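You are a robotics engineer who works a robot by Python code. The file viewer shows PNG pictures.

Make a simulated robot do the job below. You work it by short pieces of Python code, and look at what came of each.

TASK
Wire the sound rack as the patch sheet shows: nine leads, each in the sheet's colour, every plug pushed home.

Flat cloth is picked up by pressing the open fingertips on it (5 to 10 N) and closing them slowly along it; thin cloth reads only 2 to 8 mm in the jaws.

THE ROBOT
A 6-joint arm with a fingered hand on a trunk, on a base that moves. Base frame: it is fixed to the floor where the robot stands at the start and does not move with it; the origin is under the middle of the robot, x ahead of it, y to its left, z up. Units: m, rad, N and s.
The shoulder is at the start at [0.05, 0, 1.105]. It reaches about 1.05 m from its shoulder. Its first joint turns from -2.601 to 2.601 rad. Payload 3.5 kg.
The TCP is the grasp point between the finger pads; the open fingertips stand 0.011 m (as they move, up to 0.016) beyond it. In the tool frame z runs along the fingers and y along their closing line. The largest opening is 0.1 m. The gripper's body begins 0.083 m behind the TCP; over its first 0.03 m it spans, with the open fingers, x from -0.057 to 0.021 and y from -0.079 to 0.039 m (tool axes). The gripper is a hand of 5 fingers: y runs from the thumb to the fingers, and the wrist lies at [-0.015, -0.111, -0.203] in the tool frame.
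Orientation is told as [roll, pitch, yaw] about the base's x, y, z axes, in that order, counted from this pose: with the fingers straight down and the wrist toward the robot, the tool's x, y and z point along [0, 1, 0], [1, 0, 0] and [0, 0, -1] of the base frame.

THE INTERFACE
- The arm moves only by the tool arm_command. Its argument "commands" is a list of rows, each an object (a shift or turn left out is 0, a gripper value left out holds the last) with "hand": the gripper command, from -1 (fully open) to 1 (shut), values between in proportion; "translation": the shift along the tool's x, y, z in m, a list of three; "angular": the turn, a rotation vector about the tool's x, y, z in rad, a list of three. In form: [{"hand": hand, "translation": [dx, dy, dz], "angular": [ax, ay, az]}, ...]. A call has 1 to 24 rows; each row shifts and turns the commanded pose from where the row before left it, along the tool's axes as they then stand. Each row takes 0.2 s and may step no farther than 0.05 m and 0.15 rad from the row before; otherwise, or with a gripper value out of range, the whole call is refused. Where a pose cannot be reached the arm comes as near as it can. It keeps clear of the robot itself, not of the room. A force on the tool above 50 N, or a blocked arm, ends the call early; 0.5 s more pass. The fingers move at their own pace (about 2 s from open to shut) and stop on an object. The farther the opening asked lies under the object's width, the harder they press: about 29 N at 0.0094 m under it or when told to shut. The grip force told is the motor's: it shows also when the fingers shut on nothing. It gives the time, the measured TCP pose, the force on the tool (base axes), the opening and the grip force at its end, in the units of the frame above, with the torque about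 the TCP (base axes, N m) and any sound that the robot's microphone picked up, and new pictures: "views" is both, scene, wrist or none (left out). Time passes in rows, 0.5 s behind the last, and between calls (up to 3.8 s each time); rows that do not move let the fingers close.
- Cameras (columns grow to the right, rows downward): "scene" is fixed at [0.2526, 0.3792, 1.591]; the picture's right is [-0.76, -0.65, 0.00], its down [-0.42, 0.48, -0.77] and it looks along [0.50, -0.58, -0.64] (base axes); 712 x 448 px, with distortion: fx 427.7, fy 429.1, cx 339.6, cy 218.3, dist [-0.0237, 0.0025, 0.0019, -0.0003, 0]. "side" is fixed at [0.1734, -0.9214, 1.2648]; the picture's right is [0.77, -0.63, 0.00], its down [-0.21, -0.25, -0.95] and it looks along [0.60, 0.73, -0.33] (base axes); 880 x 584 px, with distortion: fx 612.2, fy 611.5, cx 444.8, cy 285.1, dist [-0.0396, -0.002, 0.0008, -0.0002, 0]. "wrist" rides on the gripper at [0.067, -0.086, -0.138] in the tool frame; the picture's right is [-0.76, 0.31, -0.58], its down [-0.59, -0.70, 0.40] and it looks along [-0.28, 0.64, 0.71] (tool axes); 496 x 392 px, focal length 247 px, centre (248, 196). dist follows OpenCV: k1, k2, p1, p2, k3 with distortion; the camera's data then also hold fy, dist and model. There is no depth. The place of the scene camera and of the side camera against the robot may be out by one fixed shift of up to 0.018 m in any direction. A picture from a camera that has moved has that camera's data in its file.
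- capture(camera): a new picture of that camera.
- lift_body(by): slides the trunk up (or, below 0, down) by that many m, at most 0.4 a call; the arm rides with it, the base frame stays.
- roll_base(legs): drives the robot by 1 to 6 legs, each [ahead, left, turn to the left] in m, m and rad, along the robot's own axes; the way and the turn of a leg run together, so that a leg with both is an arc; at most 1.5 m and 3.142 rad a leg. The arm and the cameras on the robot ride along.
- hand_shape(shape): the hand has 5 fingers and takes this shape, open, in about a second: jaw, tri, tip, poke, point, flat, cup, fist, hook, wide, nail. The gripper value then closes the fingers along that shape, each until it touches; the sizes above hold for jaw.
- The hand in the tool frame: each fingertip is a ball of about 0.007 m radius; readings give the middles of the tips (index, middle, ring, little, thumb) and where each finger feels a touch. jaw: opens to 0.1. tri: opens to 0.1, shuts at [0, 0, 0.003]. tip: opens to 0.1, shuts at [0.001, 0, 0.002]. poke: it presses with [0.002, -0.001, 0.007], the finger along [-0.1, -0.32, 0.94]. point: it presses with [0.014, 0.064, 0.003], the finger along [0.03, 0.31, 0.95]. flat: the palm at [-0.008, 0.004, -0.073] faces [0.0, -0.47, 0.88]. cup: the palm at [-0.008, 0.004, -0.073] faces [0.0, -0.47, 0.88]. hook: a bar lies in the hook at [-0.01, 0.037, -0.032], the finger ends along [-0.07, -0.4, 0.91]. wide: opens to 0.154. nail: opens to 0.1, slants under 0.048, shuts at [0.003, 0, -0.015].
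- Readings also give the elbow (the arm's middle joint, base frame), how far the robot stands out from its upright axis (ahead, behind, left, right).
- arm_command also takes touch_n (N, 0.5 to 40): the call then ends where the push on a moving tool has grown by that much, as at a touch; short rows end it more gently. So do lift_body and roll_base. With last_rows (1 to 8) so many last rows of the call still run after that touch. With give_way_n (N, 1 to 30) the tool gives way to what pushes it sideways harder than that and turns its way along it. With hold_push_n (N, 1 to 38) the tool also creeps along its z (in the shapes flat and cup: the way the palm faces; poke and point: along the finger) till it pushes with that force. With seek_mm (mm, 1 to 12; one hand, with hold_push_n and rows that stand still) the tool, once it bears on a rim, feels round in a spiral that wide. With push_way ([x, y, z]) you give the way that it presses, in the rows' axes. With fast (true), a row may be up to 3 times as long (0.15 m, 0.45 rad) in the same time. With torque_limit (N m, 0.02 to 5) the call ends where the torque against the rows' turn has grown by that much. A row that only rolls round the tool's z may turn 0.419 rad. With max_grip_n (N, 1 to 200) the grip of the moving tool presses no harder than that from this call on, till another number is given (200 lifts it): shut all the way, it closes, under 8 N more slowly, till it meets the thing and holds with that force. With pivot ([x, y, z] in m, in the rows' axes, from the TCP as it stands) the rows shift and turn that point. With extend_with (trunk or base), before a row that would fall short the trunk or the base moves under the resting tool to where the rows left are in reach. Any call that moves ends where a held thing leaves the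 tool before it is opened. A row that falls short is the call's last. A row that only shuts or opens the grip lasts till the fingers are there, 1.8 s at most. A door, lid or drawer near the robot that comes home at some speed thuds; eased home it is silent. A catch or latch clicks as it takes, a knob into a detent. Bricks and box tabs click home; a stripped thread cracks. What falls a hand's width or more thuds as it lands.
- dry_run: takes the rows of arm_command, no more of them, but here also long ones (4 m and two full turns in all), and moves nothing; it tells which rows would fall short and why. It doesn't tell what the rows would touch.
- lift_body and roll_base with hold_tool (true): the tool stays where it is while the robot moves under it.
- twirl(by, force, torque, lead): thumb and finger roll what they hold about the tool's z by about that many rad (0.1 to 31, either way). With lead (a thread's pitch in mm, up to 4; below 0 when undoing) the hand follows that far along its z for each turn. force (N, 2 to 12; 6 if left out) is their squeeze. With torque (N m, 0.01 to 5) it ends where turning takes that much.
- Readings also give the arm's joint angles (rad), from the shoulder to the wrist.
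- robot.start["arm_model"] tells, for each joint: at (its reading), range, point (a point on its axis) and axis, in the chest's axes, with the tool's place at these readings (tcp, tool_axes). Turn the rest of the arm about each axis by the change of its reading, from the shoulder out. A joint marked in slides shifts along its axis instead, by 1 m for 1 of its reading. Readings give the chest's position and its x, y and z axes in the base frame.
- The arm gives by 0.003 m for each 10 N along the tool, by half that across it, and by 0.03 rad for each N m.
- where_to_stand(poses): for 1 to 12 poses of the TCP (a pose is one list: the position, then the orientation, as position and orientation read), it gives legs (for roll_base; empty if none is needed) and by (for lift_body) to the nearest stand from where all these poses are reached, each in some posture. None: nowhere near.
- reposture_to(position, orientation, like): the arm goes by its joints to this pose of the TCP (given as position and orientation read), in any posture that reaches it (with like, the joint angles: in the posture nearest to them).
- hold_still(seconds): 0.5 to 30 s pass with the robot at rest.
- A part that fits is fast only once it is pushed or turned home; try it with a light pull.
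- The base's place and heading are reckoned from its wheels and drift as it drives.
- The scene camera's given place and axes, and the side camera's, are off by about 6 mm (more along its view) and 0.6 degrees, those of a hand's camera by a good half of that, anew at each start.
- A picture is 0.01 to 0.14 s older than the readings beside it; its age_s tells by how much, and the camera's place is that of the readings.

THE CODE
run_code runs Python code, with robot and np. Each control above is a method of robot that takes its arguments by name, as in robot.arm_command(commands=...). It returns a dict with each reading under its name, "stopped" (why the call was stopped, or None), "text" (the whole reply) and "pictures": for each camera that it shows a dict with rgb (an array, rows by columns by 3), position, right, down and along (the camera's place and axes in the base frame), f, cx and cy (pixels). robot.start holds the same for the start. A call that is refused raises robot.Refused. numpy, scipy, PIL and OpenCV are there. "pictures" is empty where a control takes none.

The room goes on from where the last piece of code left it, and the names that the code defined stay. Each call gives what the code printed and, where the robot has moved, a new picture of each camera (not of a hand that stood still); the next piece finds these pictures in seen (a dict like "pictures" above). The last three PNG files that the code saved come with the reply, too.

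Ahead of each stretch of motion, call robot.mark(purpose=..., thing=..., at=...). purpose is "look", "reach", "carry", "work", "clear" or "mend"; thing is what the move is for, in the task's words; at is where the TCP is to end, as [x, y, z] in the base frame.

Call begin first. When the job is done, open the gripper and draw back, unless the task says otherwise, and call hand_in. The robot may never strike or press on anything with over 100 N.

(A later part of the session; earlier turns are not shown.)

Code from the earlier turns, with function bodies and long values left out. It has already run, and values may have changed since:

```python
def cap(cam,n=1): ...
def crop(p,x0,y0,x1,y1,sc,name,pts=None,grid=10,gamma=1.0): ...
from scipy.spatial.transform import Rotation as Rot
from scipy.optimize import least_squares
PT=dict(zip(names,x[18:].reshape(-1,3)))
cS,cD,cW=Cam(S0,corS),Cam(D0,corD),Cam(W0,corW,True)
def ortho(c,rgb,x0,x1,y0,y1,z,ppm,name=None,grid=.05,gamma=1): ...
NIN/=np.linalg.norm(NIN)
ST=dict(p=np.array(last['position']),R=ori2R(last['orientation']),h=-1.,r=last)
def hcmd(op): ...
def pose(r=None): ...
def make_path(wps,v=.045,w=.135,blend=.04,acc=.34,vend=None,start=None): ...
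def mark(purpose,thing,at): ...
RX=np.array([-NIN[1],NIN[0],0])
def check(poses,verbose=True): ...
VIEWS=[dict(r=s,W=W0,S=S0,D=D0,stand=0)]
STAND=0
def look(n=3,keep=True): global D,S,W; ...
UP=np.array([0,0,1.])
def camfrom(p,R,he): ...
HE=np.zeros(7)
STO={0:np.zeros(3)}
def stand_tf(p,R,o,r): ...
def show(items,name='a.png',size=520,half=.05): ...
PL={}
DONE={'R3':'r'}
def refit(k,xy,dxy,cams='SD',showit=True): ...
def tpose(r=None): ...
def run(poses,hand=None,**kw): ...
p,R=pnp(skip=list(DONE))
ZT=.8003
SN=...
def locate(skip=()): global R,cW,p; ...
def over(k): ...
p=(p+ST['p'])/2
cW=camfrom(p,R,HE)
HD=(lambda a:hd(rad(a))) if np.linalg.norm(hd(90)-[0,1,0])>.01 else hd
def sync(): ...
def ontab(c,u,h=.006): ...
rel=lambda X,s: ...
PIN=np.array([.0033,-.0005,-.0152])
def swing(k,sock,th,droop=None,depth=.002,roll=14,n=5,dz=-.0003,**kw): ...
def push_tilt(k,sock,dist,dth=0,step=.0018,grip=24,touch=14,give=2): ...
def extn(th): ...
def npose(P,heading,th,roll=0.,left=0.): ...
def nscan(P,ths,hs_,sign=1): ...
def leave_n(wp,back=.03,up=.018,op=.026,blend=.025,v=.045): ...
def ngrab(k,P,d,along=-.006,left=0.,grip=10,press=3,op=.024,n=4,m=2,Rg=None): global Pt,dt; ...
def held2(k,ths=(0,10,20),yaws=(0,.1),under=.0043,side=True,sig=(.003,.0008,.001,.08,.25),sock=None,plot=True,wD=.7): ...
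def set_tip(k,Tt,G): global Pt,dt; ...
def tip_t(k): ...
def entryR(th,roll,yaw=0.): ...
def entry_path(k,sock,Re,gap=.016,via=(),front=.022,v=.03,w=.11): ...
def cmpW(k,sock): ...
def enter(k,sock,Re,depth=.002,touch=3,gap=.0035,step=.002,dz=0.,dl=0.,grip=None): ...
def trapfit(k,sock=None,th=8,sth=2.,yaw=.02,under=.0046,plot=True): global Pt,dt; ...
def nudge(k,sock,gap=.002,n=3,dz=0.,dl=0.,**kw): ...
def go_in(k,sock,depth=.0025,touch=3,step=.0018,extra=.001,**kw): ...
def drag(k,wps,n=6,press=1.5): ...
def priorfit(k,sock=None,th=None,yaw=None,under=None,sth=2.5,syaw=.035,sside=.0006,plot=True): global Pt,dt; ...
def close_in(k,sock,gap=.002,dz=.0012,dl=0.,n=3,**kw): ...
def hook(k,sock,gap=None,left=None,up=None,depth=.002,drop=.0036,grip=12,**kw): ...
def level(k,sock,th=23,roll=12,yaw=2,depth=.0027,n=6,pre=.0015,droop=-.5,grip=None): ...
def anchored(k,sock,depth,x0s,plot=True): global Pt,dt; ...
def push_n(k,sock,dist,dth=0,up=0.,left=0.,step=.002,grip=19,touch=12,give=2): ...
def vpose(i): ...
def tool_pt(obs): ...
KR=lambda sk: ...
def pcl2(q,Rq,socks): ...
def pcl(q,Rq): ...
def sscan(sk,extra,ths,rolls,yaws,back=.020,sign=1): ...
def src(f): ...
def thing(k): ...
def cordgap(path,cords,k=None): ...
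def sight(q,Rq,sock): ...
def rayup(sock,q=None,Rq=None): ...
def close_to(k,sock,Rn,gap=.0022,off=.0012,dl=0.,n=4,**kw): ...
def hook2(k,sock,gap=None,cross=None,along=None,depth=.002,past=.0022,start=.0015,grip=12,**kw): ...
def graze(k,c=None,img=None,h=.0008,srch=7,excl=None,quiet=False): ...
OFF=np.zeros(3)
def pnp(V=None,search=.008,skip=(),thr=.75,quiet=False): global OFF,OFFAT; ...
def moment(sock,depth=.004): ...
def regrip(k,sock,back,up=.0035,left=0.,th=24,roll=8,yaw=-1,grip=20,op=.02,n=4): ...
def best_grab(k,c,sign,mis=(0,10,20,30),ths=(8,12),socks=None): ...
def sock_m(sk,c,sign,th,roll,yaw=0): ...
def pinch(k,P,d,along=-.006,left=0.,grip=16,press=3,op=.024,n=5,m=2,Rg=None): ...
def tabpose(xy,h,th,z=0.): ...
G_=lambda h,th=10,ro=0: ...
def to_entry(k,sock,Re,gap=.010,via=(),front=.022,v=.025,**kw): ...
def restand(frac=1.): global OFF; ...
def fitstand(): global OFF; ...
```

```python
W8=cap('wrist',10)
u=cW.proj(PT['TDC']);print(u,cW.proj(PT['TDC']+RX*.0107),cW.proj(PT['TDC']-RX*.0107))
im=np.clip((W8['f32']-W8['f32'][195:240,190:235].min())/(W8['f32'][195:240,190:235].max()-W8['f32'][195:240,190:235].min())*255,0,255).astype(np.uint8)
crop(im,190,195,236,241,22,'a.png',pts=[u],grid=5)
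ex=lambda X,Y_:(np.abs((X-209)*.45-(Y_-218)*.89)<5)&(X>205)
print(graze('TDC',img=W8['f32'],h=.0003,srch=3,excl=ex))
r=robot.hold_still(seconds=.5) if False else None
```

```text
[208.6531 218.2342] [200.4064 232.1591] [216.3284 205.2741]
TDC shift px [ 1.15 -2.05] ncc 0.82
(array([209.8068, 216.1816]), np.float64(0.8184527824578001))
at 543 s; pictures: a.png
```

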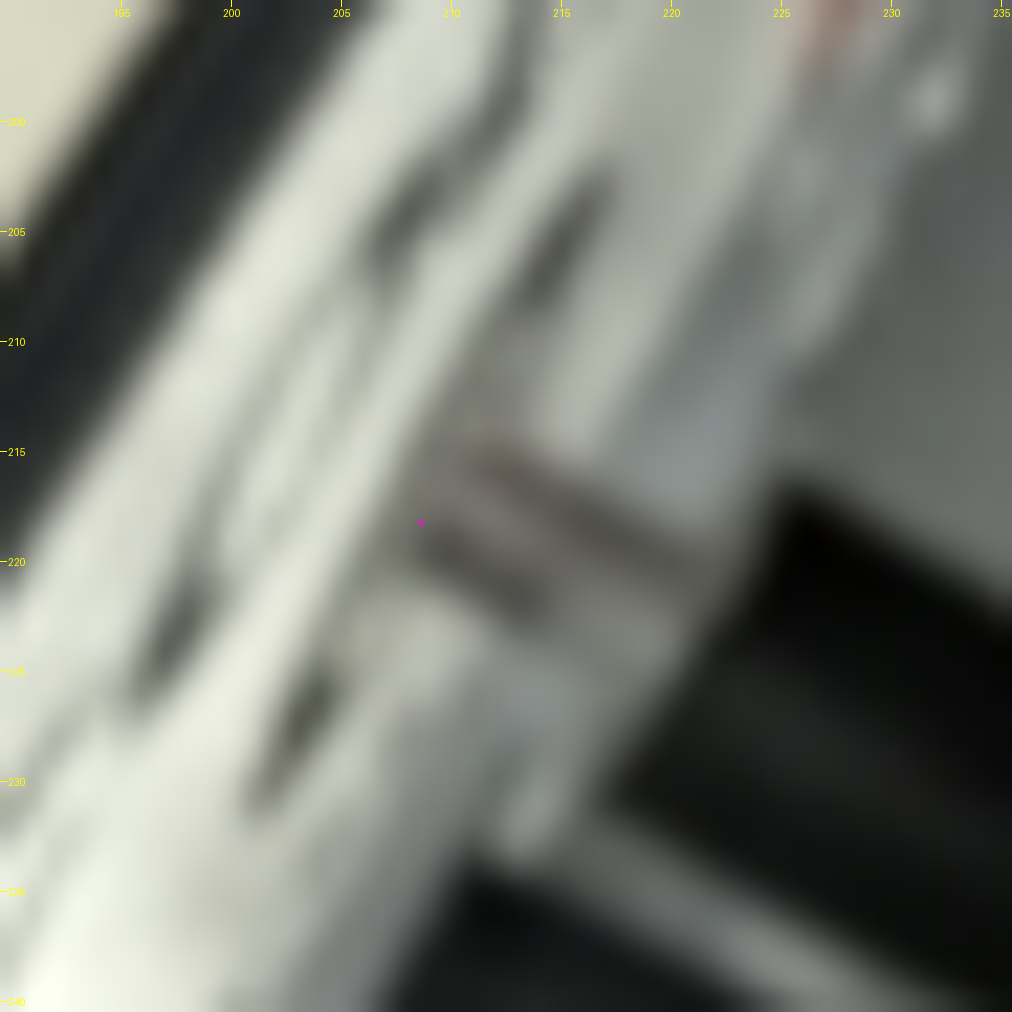

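```python
def slide(k,sock,steps,grip=None):
    """steps: (in, along the line of sight toward the camera, across to the left), from the commanded pose, in mm"""
    u=rayup(sock);v=np.cross(u,NIN);v*=np.sign(v@RX)
    path=[(ST['p']+(NIN*a+u*b+v*c)*1e-3,ST['R']) for a,b,c in steps];p0=p.copy()
    mark('work',thing(k)+' into '+SN[sock],path[-1][0]);r=run(path,1.,**(dict(max_grip_n=grip) if grip else {}));print('tips',r['fingertips'][0],r['fingertips'][4])
    robot.capture(camera='wrist');locate(skip=[sock]);print('moved in/along/across',(np.array([(p-p0)@NIN,(p-p0)@u,(p-p0)@v])*1e3).round(1));priorfit(k,sock,sth=2.5);moment(sock)
slide('B1','TDC',[(-.8,-.5,-.2),(-.7,-1.2,-.4),(-.2,-1.8,-.4),(.5,-2.0,-.4)])
```

```text
t 544.3 stop: - | p [ 0.9329 -0.3601  0.9205] err [-1.1  1.7 -0.4] F [-1.9, 0.1, -0.6] open 0.0048 grip 5.2
    touch: [[0.0039, 0.007, -0.0134], -, -, -, [0.003, -0.0057, -0.0121]]
tips [0.0045, 0.0103, -0.015] [0.0032, -0.011, -0.0154]
no rings; offset [ 0.2 -0.4  0.9]
true-cmd mm [-0.9  1.3  0.5] mrad [-3. -5. -2.]
moved in/along/across [ 1.4 -0.8  1.2]
-2.203 along -6.8 side 0.1 under 3.6 yaw 0.003 theta_rel 8.0
tip: gap -2.0 left -0.5 up -0.0 mm; axis left 0.019 up 0.208
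F [-1.9  0.1 -0.6] moment at the socket: pitch 0.016 yaw -0.030
at 544 s; pictures: scene, wrist, side, a.png
```

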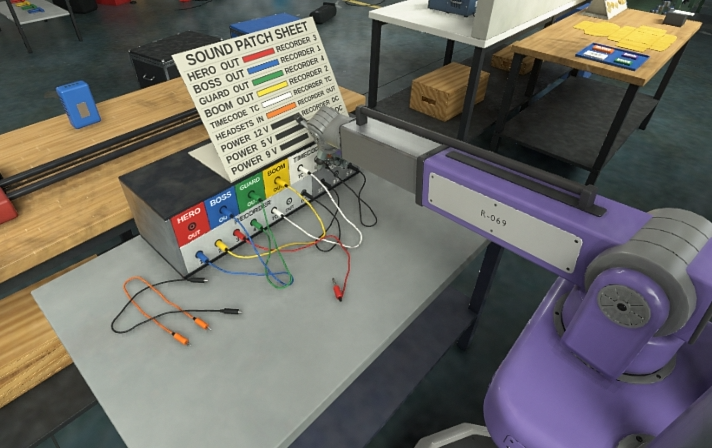

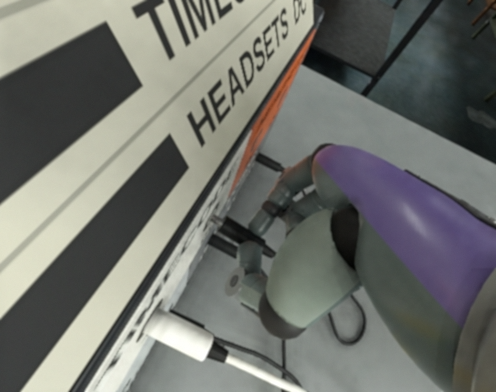

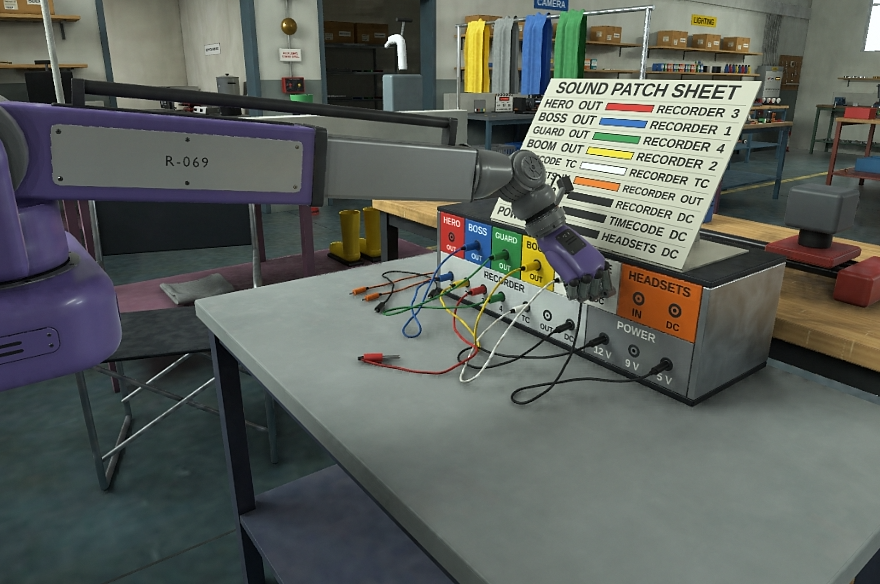

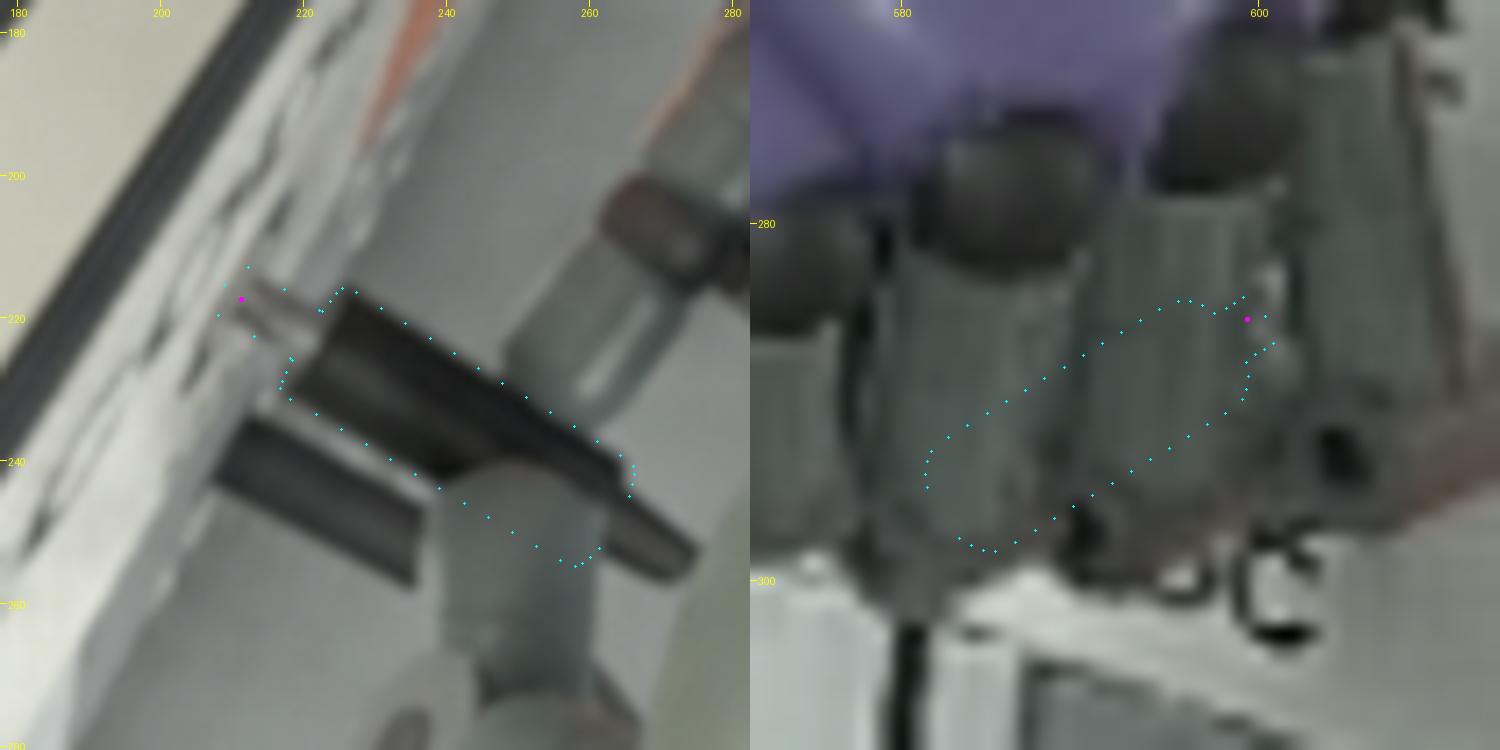

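```python
Q,d=anchored('B1','TDC',.0015,[(0,.2)],plot=False)
Q,d=level('B1','TDC',th=21,roll=8,yaw=1,depth=.0035,pre=.0006,droop=-.3,grip=13);moment('TDC')
```

```text
-2.222 [ 0.0004 -0.0003  0.0002  0.0495  0.2657]
droop 14.9; pinch along -6.7 above axis 4.8 mm; theta_rel 5.4 [ 0.01    0.0004 -0.0098] [ 0.995  -0.0331  0.0945]
tip: gap -1.9 left -0.3 up 0.2 mm; axis left 0.048 up 0.256
6 rows; margin 0.627 (joint 3, row 0) max step [0.   0.   0.   0.   0.01 0.   0.01] end [ 0.16  1.46  0.    0.21 -0.51 -1.12  1.72] | table 0.133 (0, 7) rack 0.020 (0, 0)
gap to seated plugs 0.017, pin to rack 9.000
t 545.9 stop: - | p [ 0.933  -0.3585  0.928 ] err [-1.8  1.6 -1. ] F [-3.4, 0.7, -1.3] open 0.0039 grip 12.8
    touch: [[0.0052, 0.0048, -0.015], -, -, -, [0.004, -0.0059, -0.0111]]
tips [0.005, 0.0083, -0.0152] [0.0032, -0.011, -0.0154] [0.0, 0.0, 0.01]
no rings; offset [ 0.2 -0.4  0.9]
true-cmd mm [-1.6  1.2 -0.1] mrad [-3.  0.  2.]
lens [ 16.1  66.1 152.1]
-2.229 [-0.0009 -0.0001  0.0002 -0.0277 -0.0309]
-2.229 [-0.0009 -0.0001  0.0002 -0.0277 -0.0309]
-1.543 [-0.0018 -0.0001  0.0001 -0.0761  0.2023]
droop -1.8; pinch along -7.7 above axis 3.3 mm; theta_rel 22.0 [ 0.0099 -0.0002 -0.0093] [0.9256 0.0529 0.3748]
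tip: gap -2.6 left -0.1 up 0.2 mm; axis left -0.028 up -0.031
F [-3.4  0.7 -1.3] moment at the socket: pitch -0.004 yaw -0.001
at 546 s; pictures: scene, wrist, side, a.png
```

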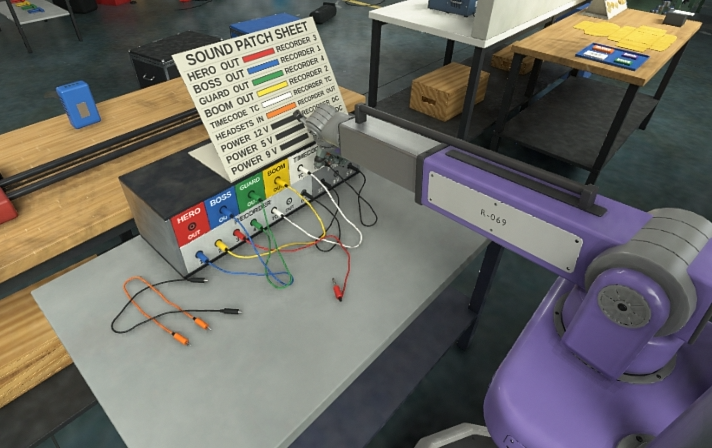

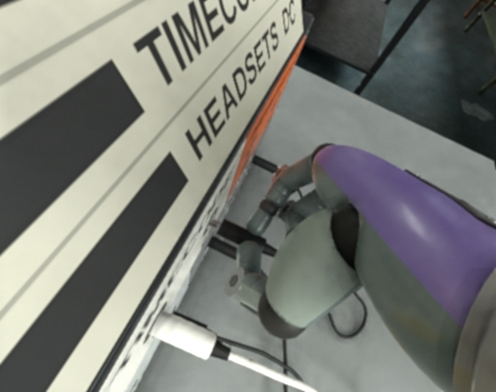

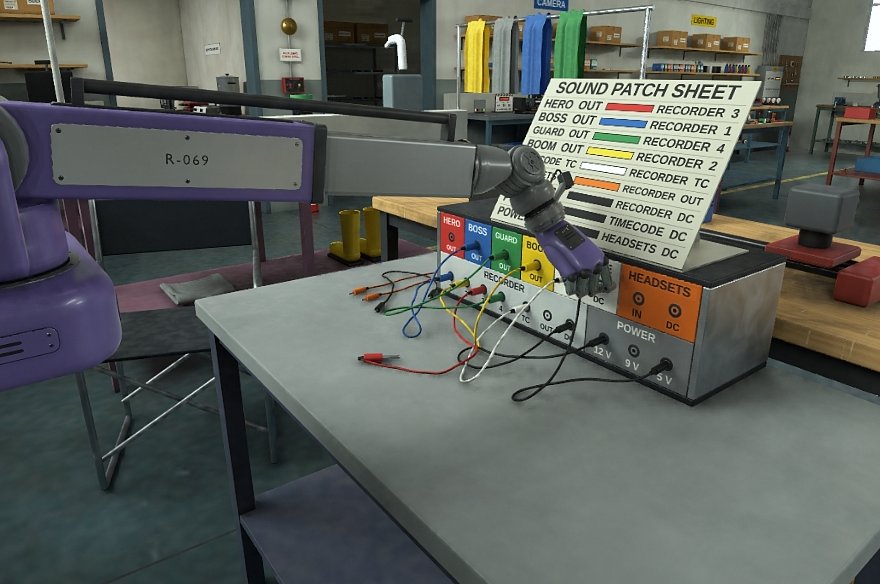

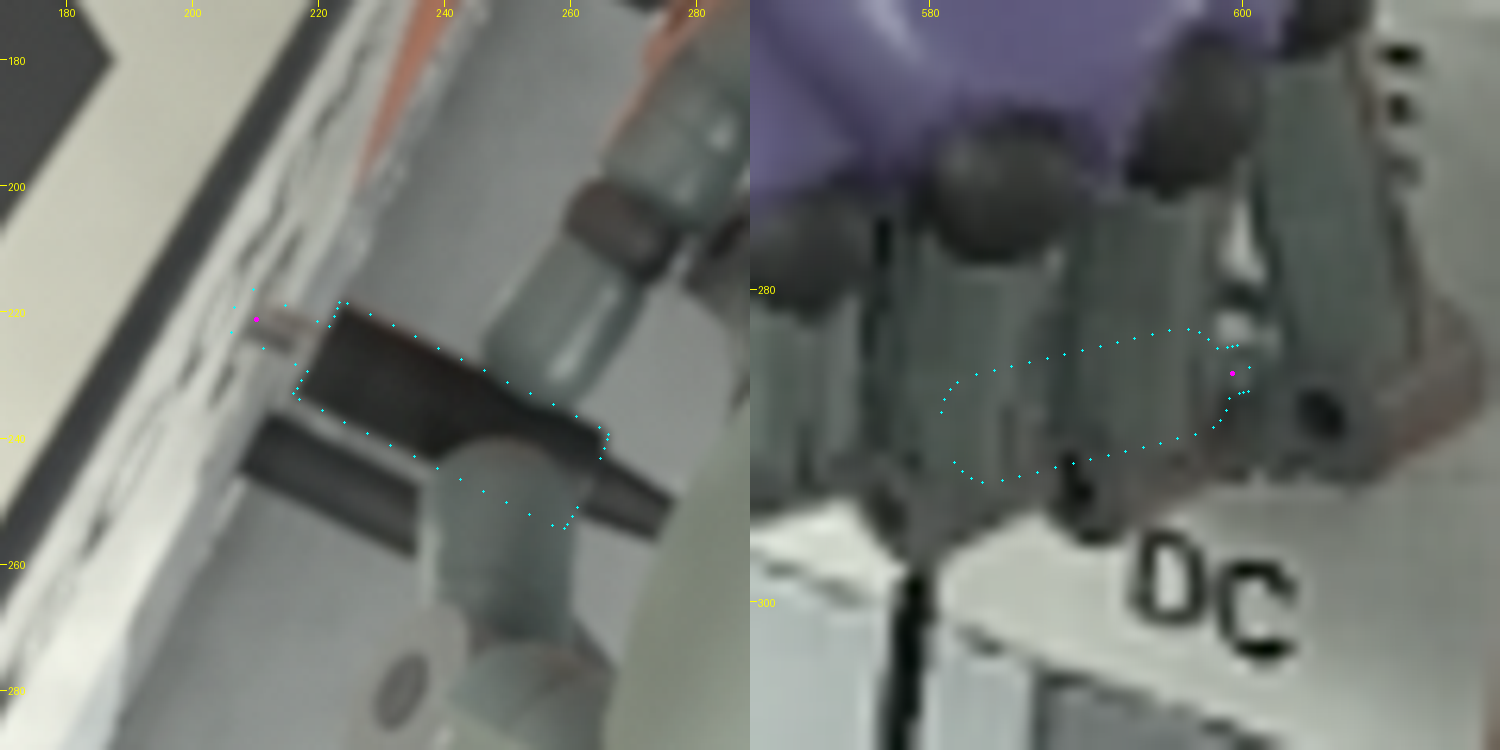

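```python
r=push_n('B1','TDC',.0155,dth=3,up=-.0003,left=0,touch=17,grip=21,give=2);moment('TDC')
```

```text
1 rows; margin 0.601 (joint 3, row 0) max step [0.   0.   0.   0.01 0.   0.05 0.03] end [ 0.16  1.46  0.    0.21 -0.52 -1.07  1.75] | table 0.138 (0, 7) rack 0.005 (0, 0)
t 547.8 stop: - | p [ 0.945  -0.3602  0.93  ] err [-5.8  0.6  1.3] F [-14.2, 0.1, 0.3] open 0.003 grip 20.8
    touch: [[0.0019, 0.005, -0.0119], -, -, -, [-0.0004, -0.0066, -0.0114]]
    heard: snap
tips [0.0042, 0.0077, -0.0157] [0.0002, -0.01, -0.0145] [0.03, -0.19, -0.07]
no rings; offset [ 0.2 -0.4  0.9]
true-cmd mm [-5.7  0.3  2.1] mrad [-2. -2. -2.]
fingertip back/left/up from the socket [18.8 -9.1  5.6]
fingertip back/left/up from the socket [22.4  8.8  5.4]
lens [ 12.5  64.7 154.6] theta 23.6
F [-14.2   0.1   0.3] moment at the socket: pitch -0.052 yaw -0.047
at 548 s; pictures: scene, wrist, side, a.png
```

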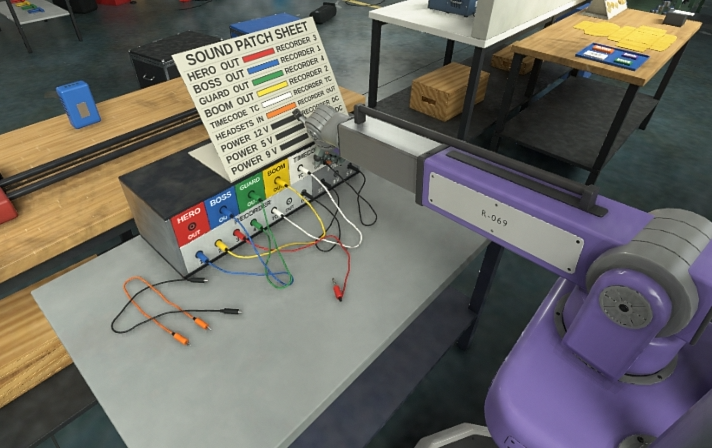

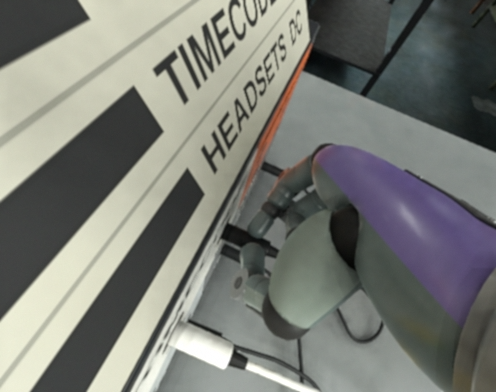

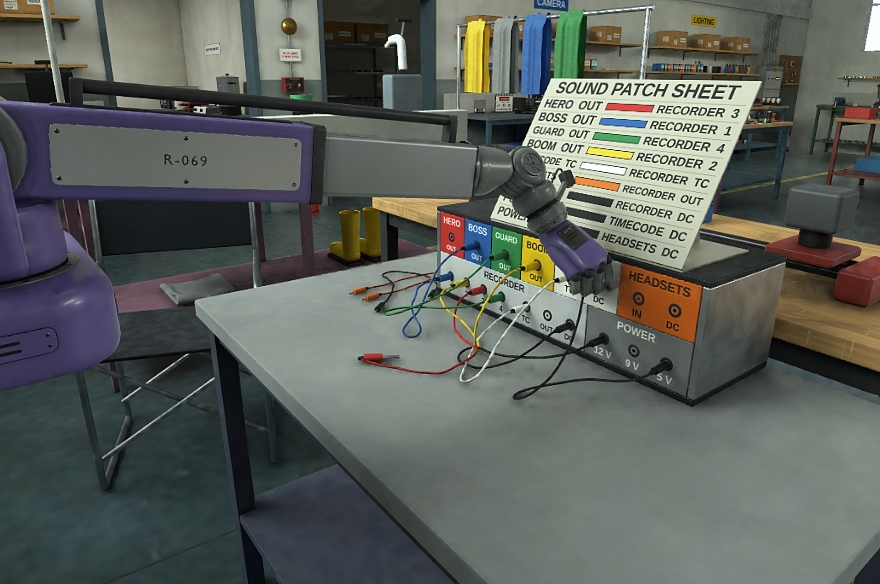

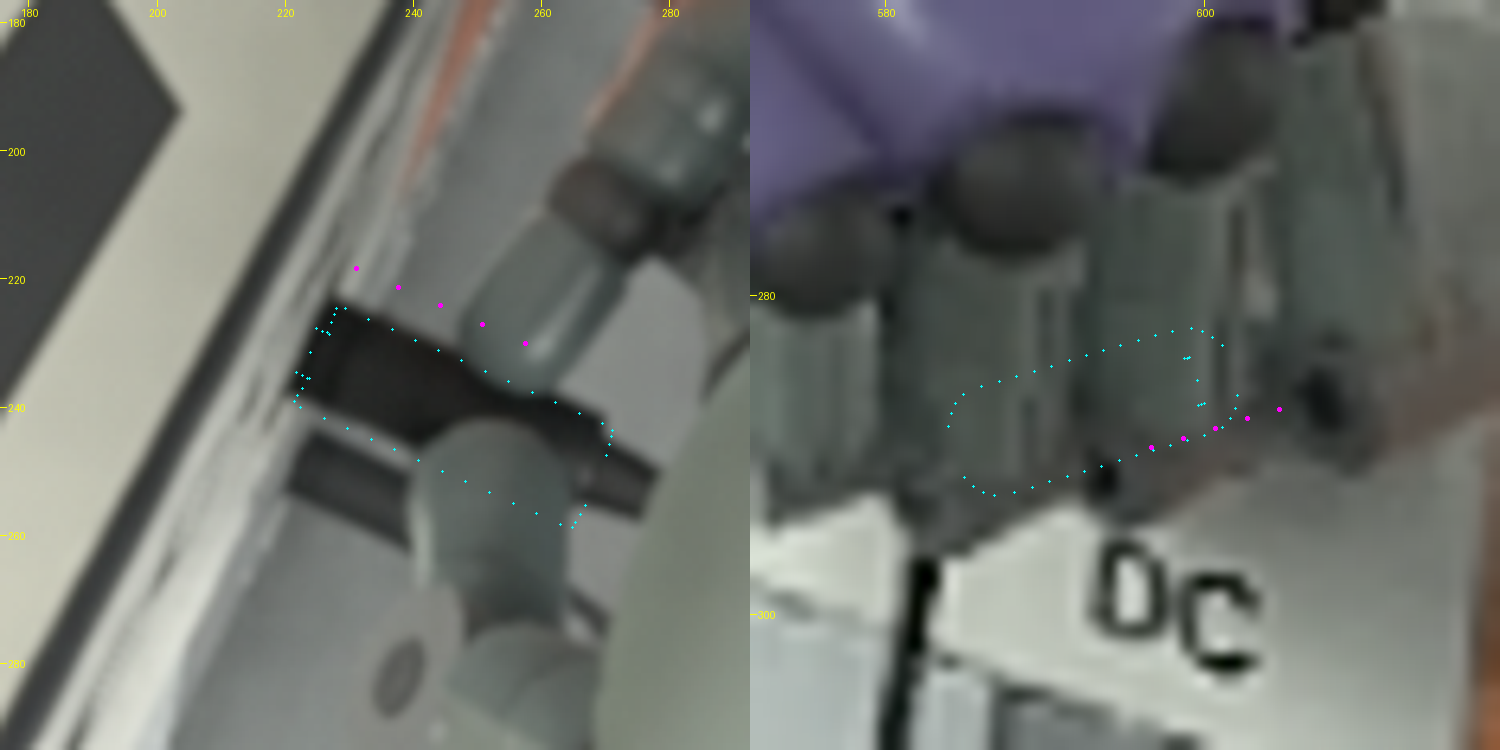

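```python
DONE['TDC']='B'
it=refit('r2',PL['r2'][0][:2],PL['r2'][1][:2])
P,d=PL['r2'];nscan(P+d*.033,[8,12],[-33,-10,15],sign=-1);nscan(np.array([.694,-.127,0]),[10,13],[5,15,25],sign=-1)
sscan('HERO',[],[14,18,22],[0,8],[0],back=.02,sign=-1)
DONE['HERO']='r';P2,d2=PL['A2'];nscan(P2-d2*.006,[5,10],[185,195,205,215],sign=-1);nscan(PL['o1'][0]+[.006,-.01,0],[10],[175,185],sign=-1);del DONE['HERO']
ortho(cS,S['rgb'],.62,.80,-.28,-.04,ZT+.005,4500,'b.png',grid=.02)
```

```text
r2 [ 0.6723 -0.1206  0.8077] [ 0.839  -0.5441  0.    ]
                   -33               -10                15
  8     0.37/5  168 131   0.38/3  197 156   0.14/3  240 198
 12     0.40/5  177 140   0.33/3  207 166   0.09/3  249 207
                     5                15                25
 10     0.20/3  233 191   0.10/3  251 209   0.02/3  253 213
 13     0.16/3  241 199   0.07/3  258 216  -0.02/3  254 214
HERO with []
y  0 t 14  |r  0 m 0.11 rack 13 pl 32 BOSS/ 3 |r  8 m 0.17 rack 13 pl 27 BOSS/ 3
y  0 t 18  |r  0 m 0.17 rack 13 pl 32 BOSS/ 3 |r  8 m 0.23 rack 13 pl 27 BOSS/ 3
y  0 t 22  |r  0 m 0.22 rack 14 pl 32 BOSS/ 3 |r  8 m 0.28 rack 14 pl 27 BOSS/ 3
                   185               195               205               215
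  5     0.41/3   61  37   0.31/3   43  27   0.22/3   28  24   0.15/3   15  13
 10     0.32/3   45  23   0.23/3   28  17   0.15/3   14  14   0.07/3    2   2
                   175               185
 10     0.24/3   43  20   0.14/3   24   7
at 548 s; pictures: b.png
```

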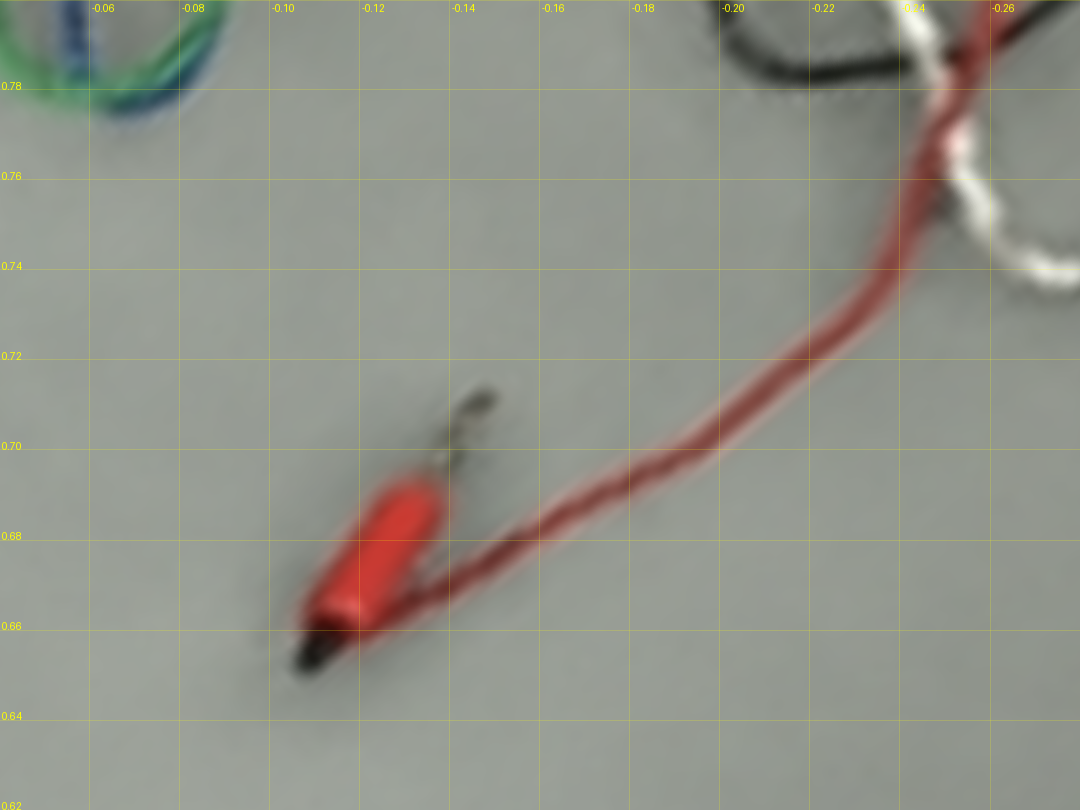

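```python
P,d=PL['r2'];pg,Rg=npose(P+d*.029,-33,10);hov=pg+[0,0,.014]
path=leave_n([(np.array([.80,-.31,.94]),G_(-12,16,3)),(hov+[.0,-.015,.05],Rg),(hov,Rg)],op=.022);h=hcmd(.022)
mark('clear','black lead, second plug',path[4][0])
r=run(path[:3],[1.,h,h],max_grip_n=12);print(r['fingertips'][0],r['fingertips'][4])
if not r['stopped']:
    mark('reach',thing('r2'),hov);n=len(path)-3;r=run(path[3:],[h]*4+[hcmd(.017)]*(n-4));ST['h']=hcmd(.017)
    P,d=over('r2');crop(W,150,120,330,300,5,'b.png',grid=0)
```

```text
13 rows; margin 0.333 (joint 5, row 9) max step [0.06 0.04 0.   0.03 0.05 0.09 0.11] end [-0.27  1.23  0.    0.11 -0.53 -1.64  2.54] | table 0.018 (12, 12) rack 0.021 (0, 0)
gap to seated plugs 0.066, pin to rack 9.000
t 548.8 stop: - | p [ 0.9444 -0.3593  0.9315] err [0.1 1.3 0.6] F [0.2, -0.8, 0.3] open 0.0133 grip 0.1
[0.0047, 0.0127, -0.0151] [-0.0002, -0.0155, -0.0159]
t 552.7 stop: - | p [ 0.6948 -0.1367  0.8056] err [-1.1 -0.1 -1.7] F [-0.6, 0.0, 0.0] open 0.0164 grip 0.1
no rings; offset [0. 0. 0.]
true-cmd mm [-1.1 -0.1 -1.7] mrad [-5.  4. -3.]
planned plug from pinch along/left/up mm [-28.2   0.6 -13.4] turn 0.0
seen plug from pinch along/left/up mm [-30.8  -1.2 -13.4] turn 0.082
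at 553 s; pictures: scene, wrist, side, a.png, b.png
```

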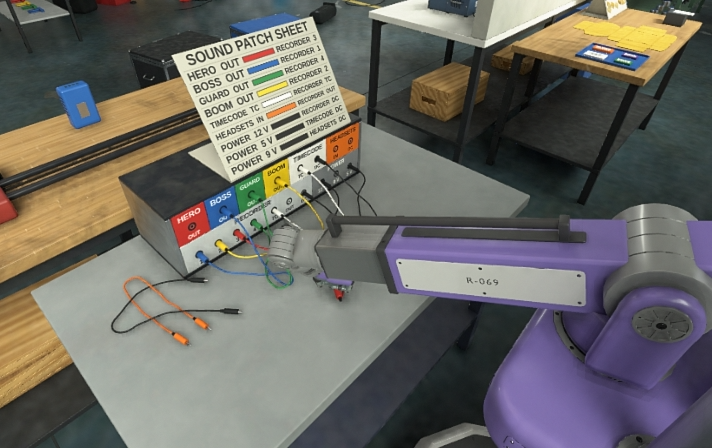

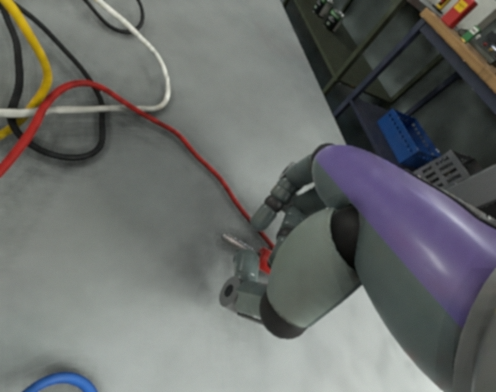

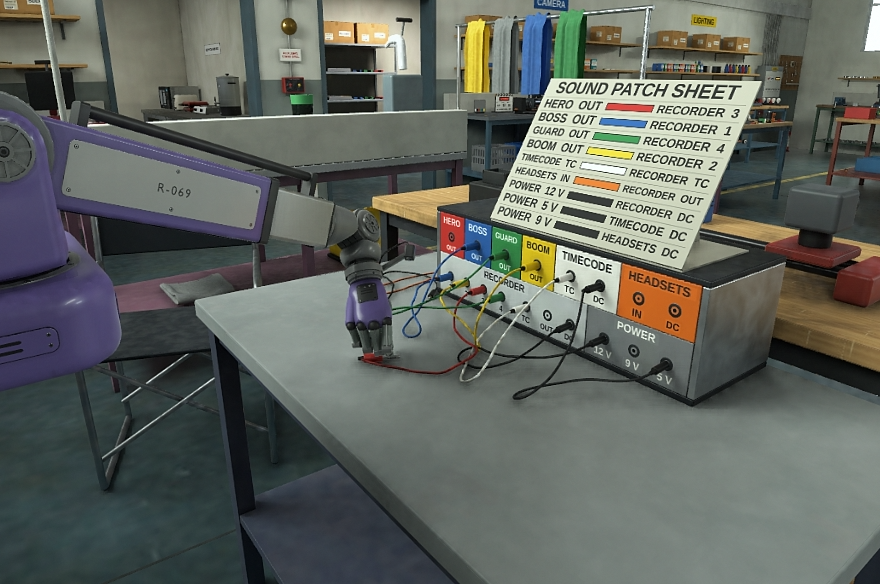

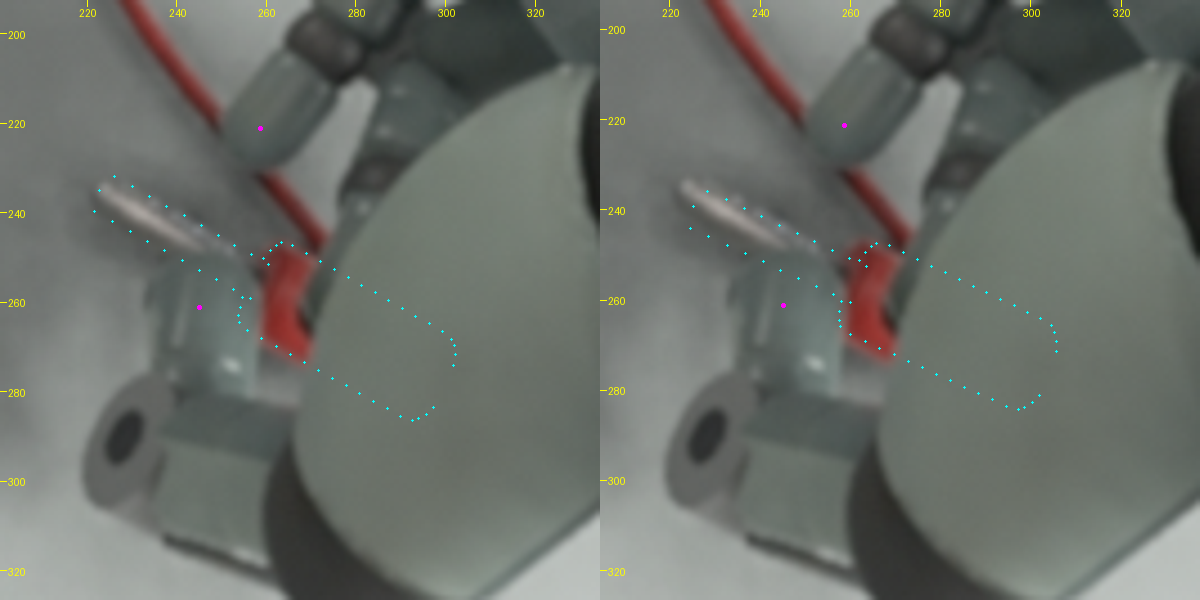

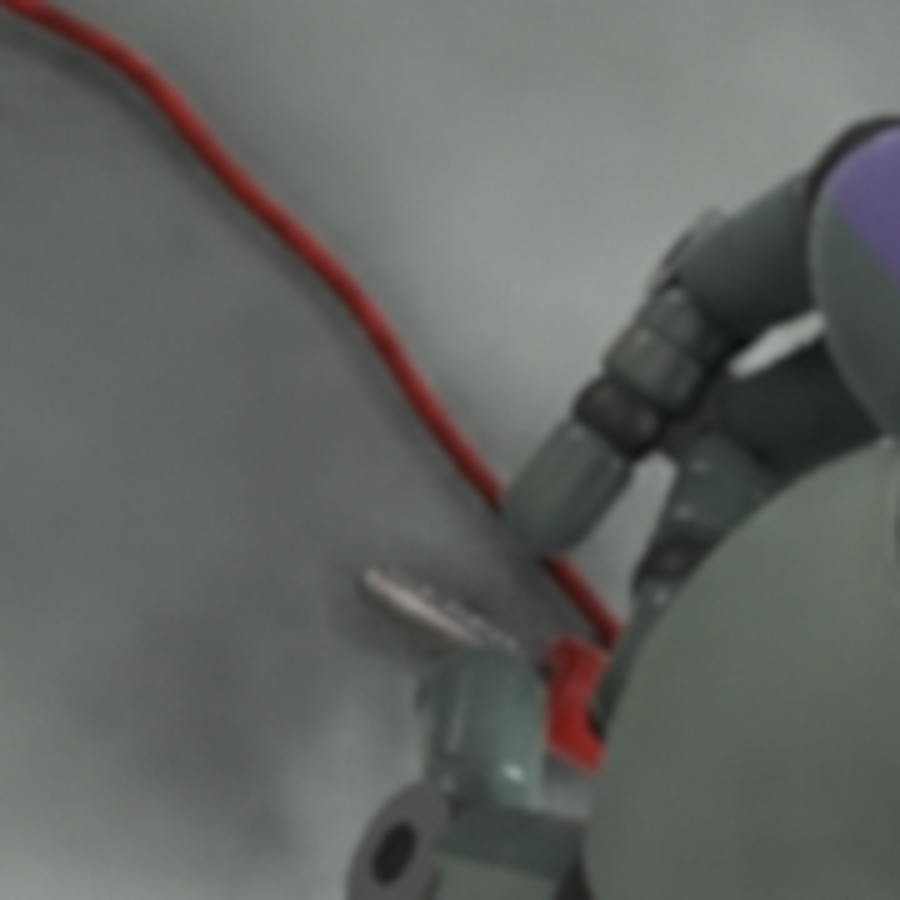

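```python
P,d=PL['r2'];sync();c=(P+d*.029)[:2];h1=13.;e=np.array([.703,-.125])+HD(h1)[:2]*.029
a=tabpose(c,-33,10,.0015)
path=[((ST['p']+a[0])/2,a[1]),a,a,a,a];hand=[hcmd(.017)]*2+[1.]*3
mark('reach',thing('r2'),a[0]);r=run(path,hand,max_grip_n=9);print(r['fingertips'][0],r['fingertips'][4])
if not r['stopped'] and r.get('touch'):
    q1=npose(np.r_[e,0],h1,10);dq=a[0]-npose(np.r_[c,0],-33,10)[0]
    path=make_path([(q1[0]+dq,q1[1])],w=.13,acc=.4);check(path)
    mark('carry',thing('r2')+' turned clear of its cord',path[-1][0]);r=run(path,1.);print(r['fingertips'][0],r['fingertips'][4])
    robot.capture(camera='wrist');locate();crop(W,150,120,330,300,5,'b.png',grid=0)
```

```text
t 555.4 stop: - | p [ 0.6968 -0.137   0.7962] err [ 1.  -0.5  1.4] F [0.2, 0.2, 0.5] open 0.0001 grip 4.8
    mean force: [-0.08, -0.04, 0.41]
    touch: [[0.0006, 0.0021, -0.0096], -, -, -, [0.0019, -0.0045, -0.0117]]
[0.0052, 0.0046, -0.0169] [0.0024, -0.0083, -0.0165]
8 rows; margin 0.285 (joint 3, row 7) max step [0.01 0.01 0.   0.01 0.04 0.08 0.09] end [-0.29  1.17  0.    0.06 -0.73 -1.15  1.98] | table 0.005 (0, 12) rack 0.177 (0, 16)
t 557.5 stop: - | p [ 0.73   -0.1179  0.7963] err [-0.8  1.2  1.5] F [-0.6, 1.0, 0.5] open 0.0001 grip 9.0
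    touch: [[0.0007, 0.0021, -0.0101], -, -, -, [0.0015, -0.0045, -0.0093]]
[0.0055, 0.0048, -0.0156] [0.0033, -0.0087, -0.0151]
no rings; offset [0. 0. 0.]
true-cmd mm [-0.8  1.2  1.5] mrad [-0.  1.  3.]
at 557 s; pictures: scene, wrist, side, b.png
```

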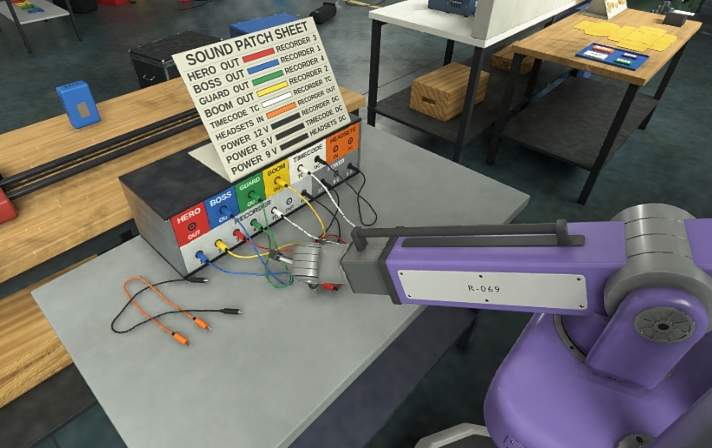

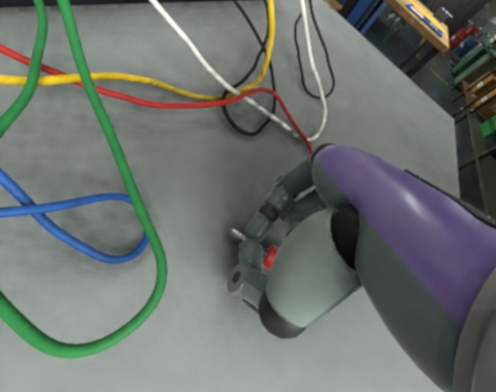

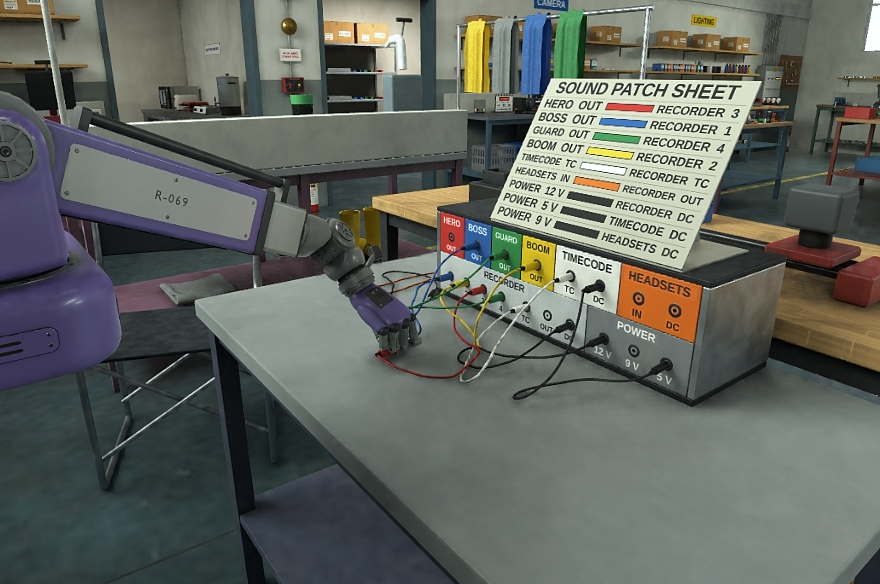

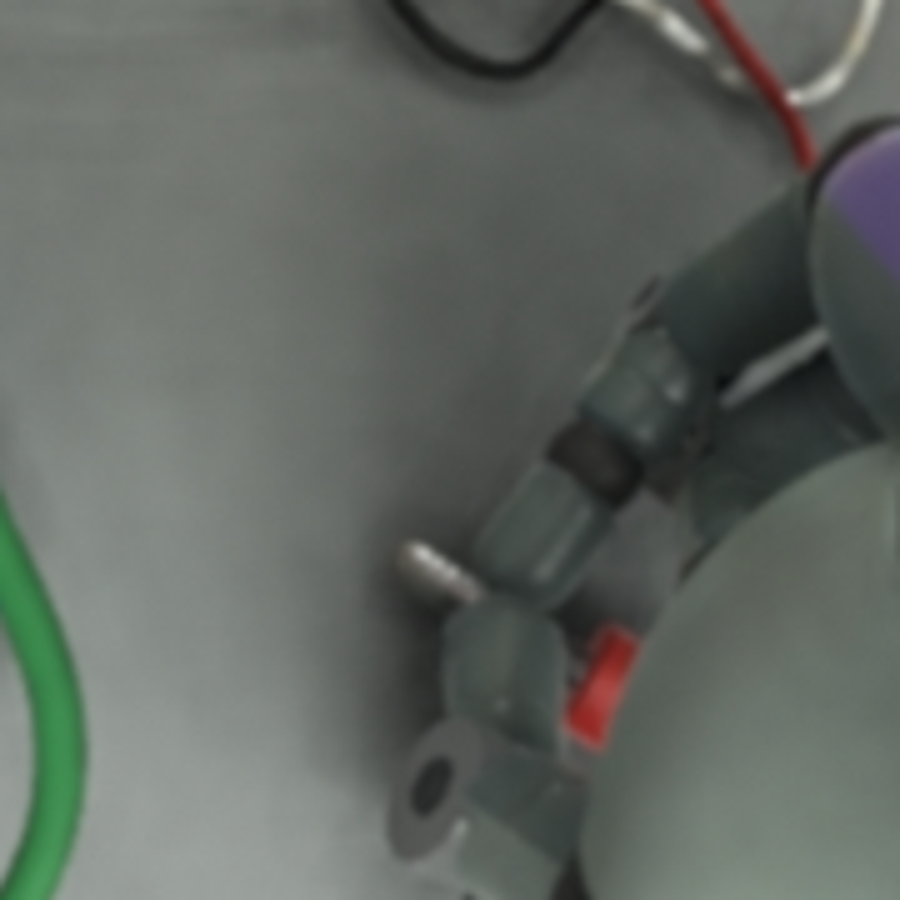

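```python
d=HD(13);pin=p+R@PIN;P=pin-d*.034;P[2]=ZT+.0074;PL['r2']=(P,d)
a=tabpose((P-d*.0065)[:2],13,12,.009);p0,R0_=ST['p'].copy(),ST['R'].copy()
path=[(p0,R0_),(p0+[0,0,.002],R0_)]+make_path([a],start=(p0+[0,0,.002],R0_),acc=.3,v=.02);check(path)
mark('reach',thing('r2'),a[0]);r=run(path,hcmd(.028));P,d=over('r2')
```

```text
7 rows; margin 0.064 (joint 3, row 6) max step [0.   0.01 0.   0.01 0.01 0.02 0.02] end [-0.29  1.14  0.    0.01 -0.75 -1.11  2.04] | table 0.005 (0, 12) rack 0.210 (0, 16)
t 560.3 stop: - | p [ 0.6937 -0.1276  0.8013] err [1.9 0.4 0.5] F [0.0, 1.0, 0.1] open 0.0281 grip 0.0
no rings; offset [0. 0. 0.]
true-cmd mm [1.9 0.4 0.5] mrad [ 4. -1.  4.]
planned plug from pinch along/left/up mm [ 4.1  1.4 -9.2] turn -0.0
seen plug from pinch along/left/up mm [ 3.3  1.1 -9.2] turn 0.099
at 560 s; pictures: scene, wrist, side, a.png
```

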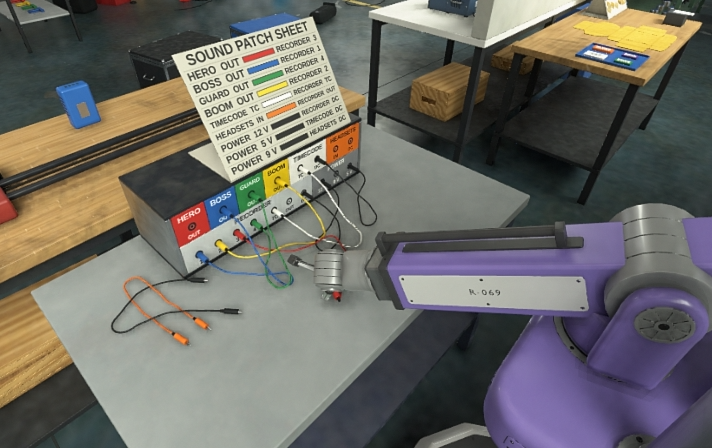

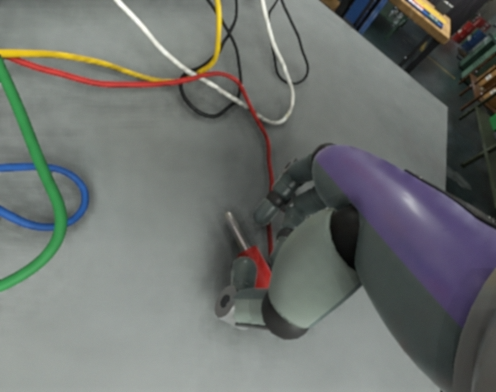

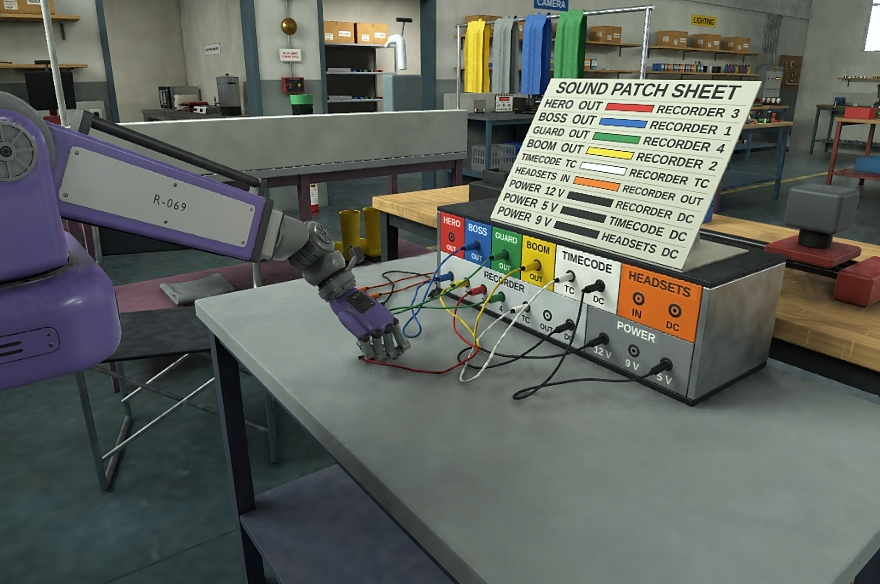

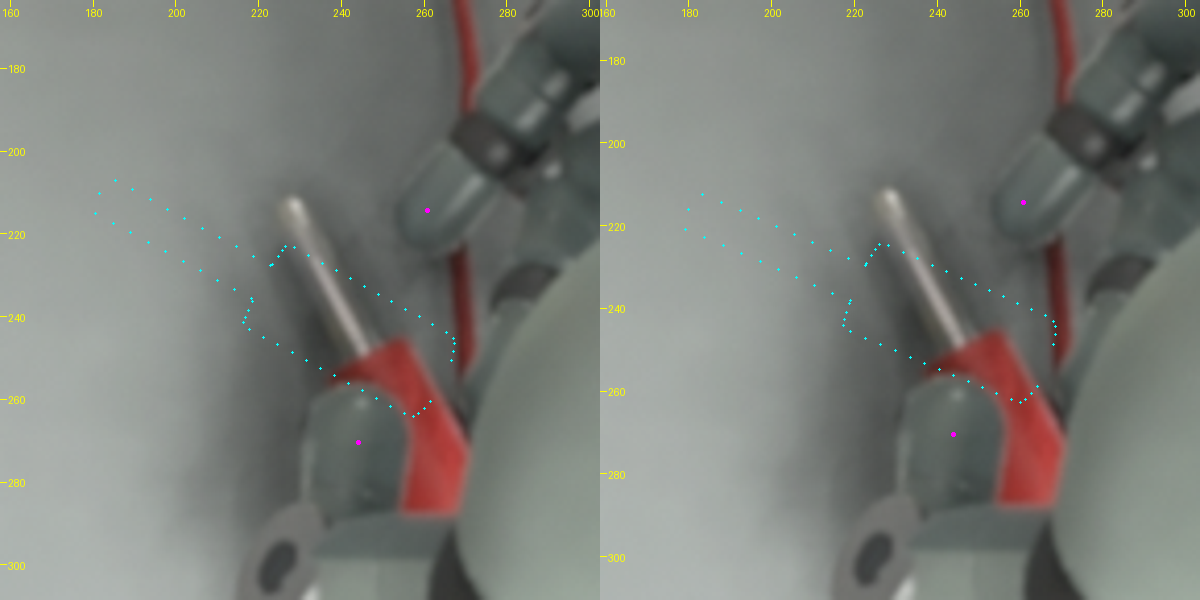

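```python
t_=ontab(cW,(228,213),.0074);f_=ontab(cW,(246,252),.0074);d=(t_-f_)/np.linalg.norm(t_-f_);P=f_-d*.0155
it=refit('r2',P[:2],d[:2],cams='W');show(it,size=700,half=.06);P,d=PL['r2'];h0=np.degrees(np.arctan2(d[1],d[0]));print(h0)
for u in((270.5,255),(269,230),(270.5,185),(268,150)):
    q=ontab(cW,u,.003)-P;print('cord along %.1f right %.1f'%(q@d*1e3,-q@np.cross(UP,d)*1e3))
q=p+R@PIN-P;print('pinch along %.1f left %.1f up %.1f'%(q@d*1e3,q@np.cross(UP,d)*1e3,q[2]*1e3))
```

```text
r2 [ 0.6784 -0.116   0.8077] [ 0.8897 -0.4565  0.    ]
-27.159049429441275
cord along 6.4 right 18.7
cord along 23.4 right 28.3
cord along 59.1 right 53.2
cord along 94.9 right 73.4
pinch along 18.7 left -3.1 up 9.2
at 560 s; pictures: a.png
```

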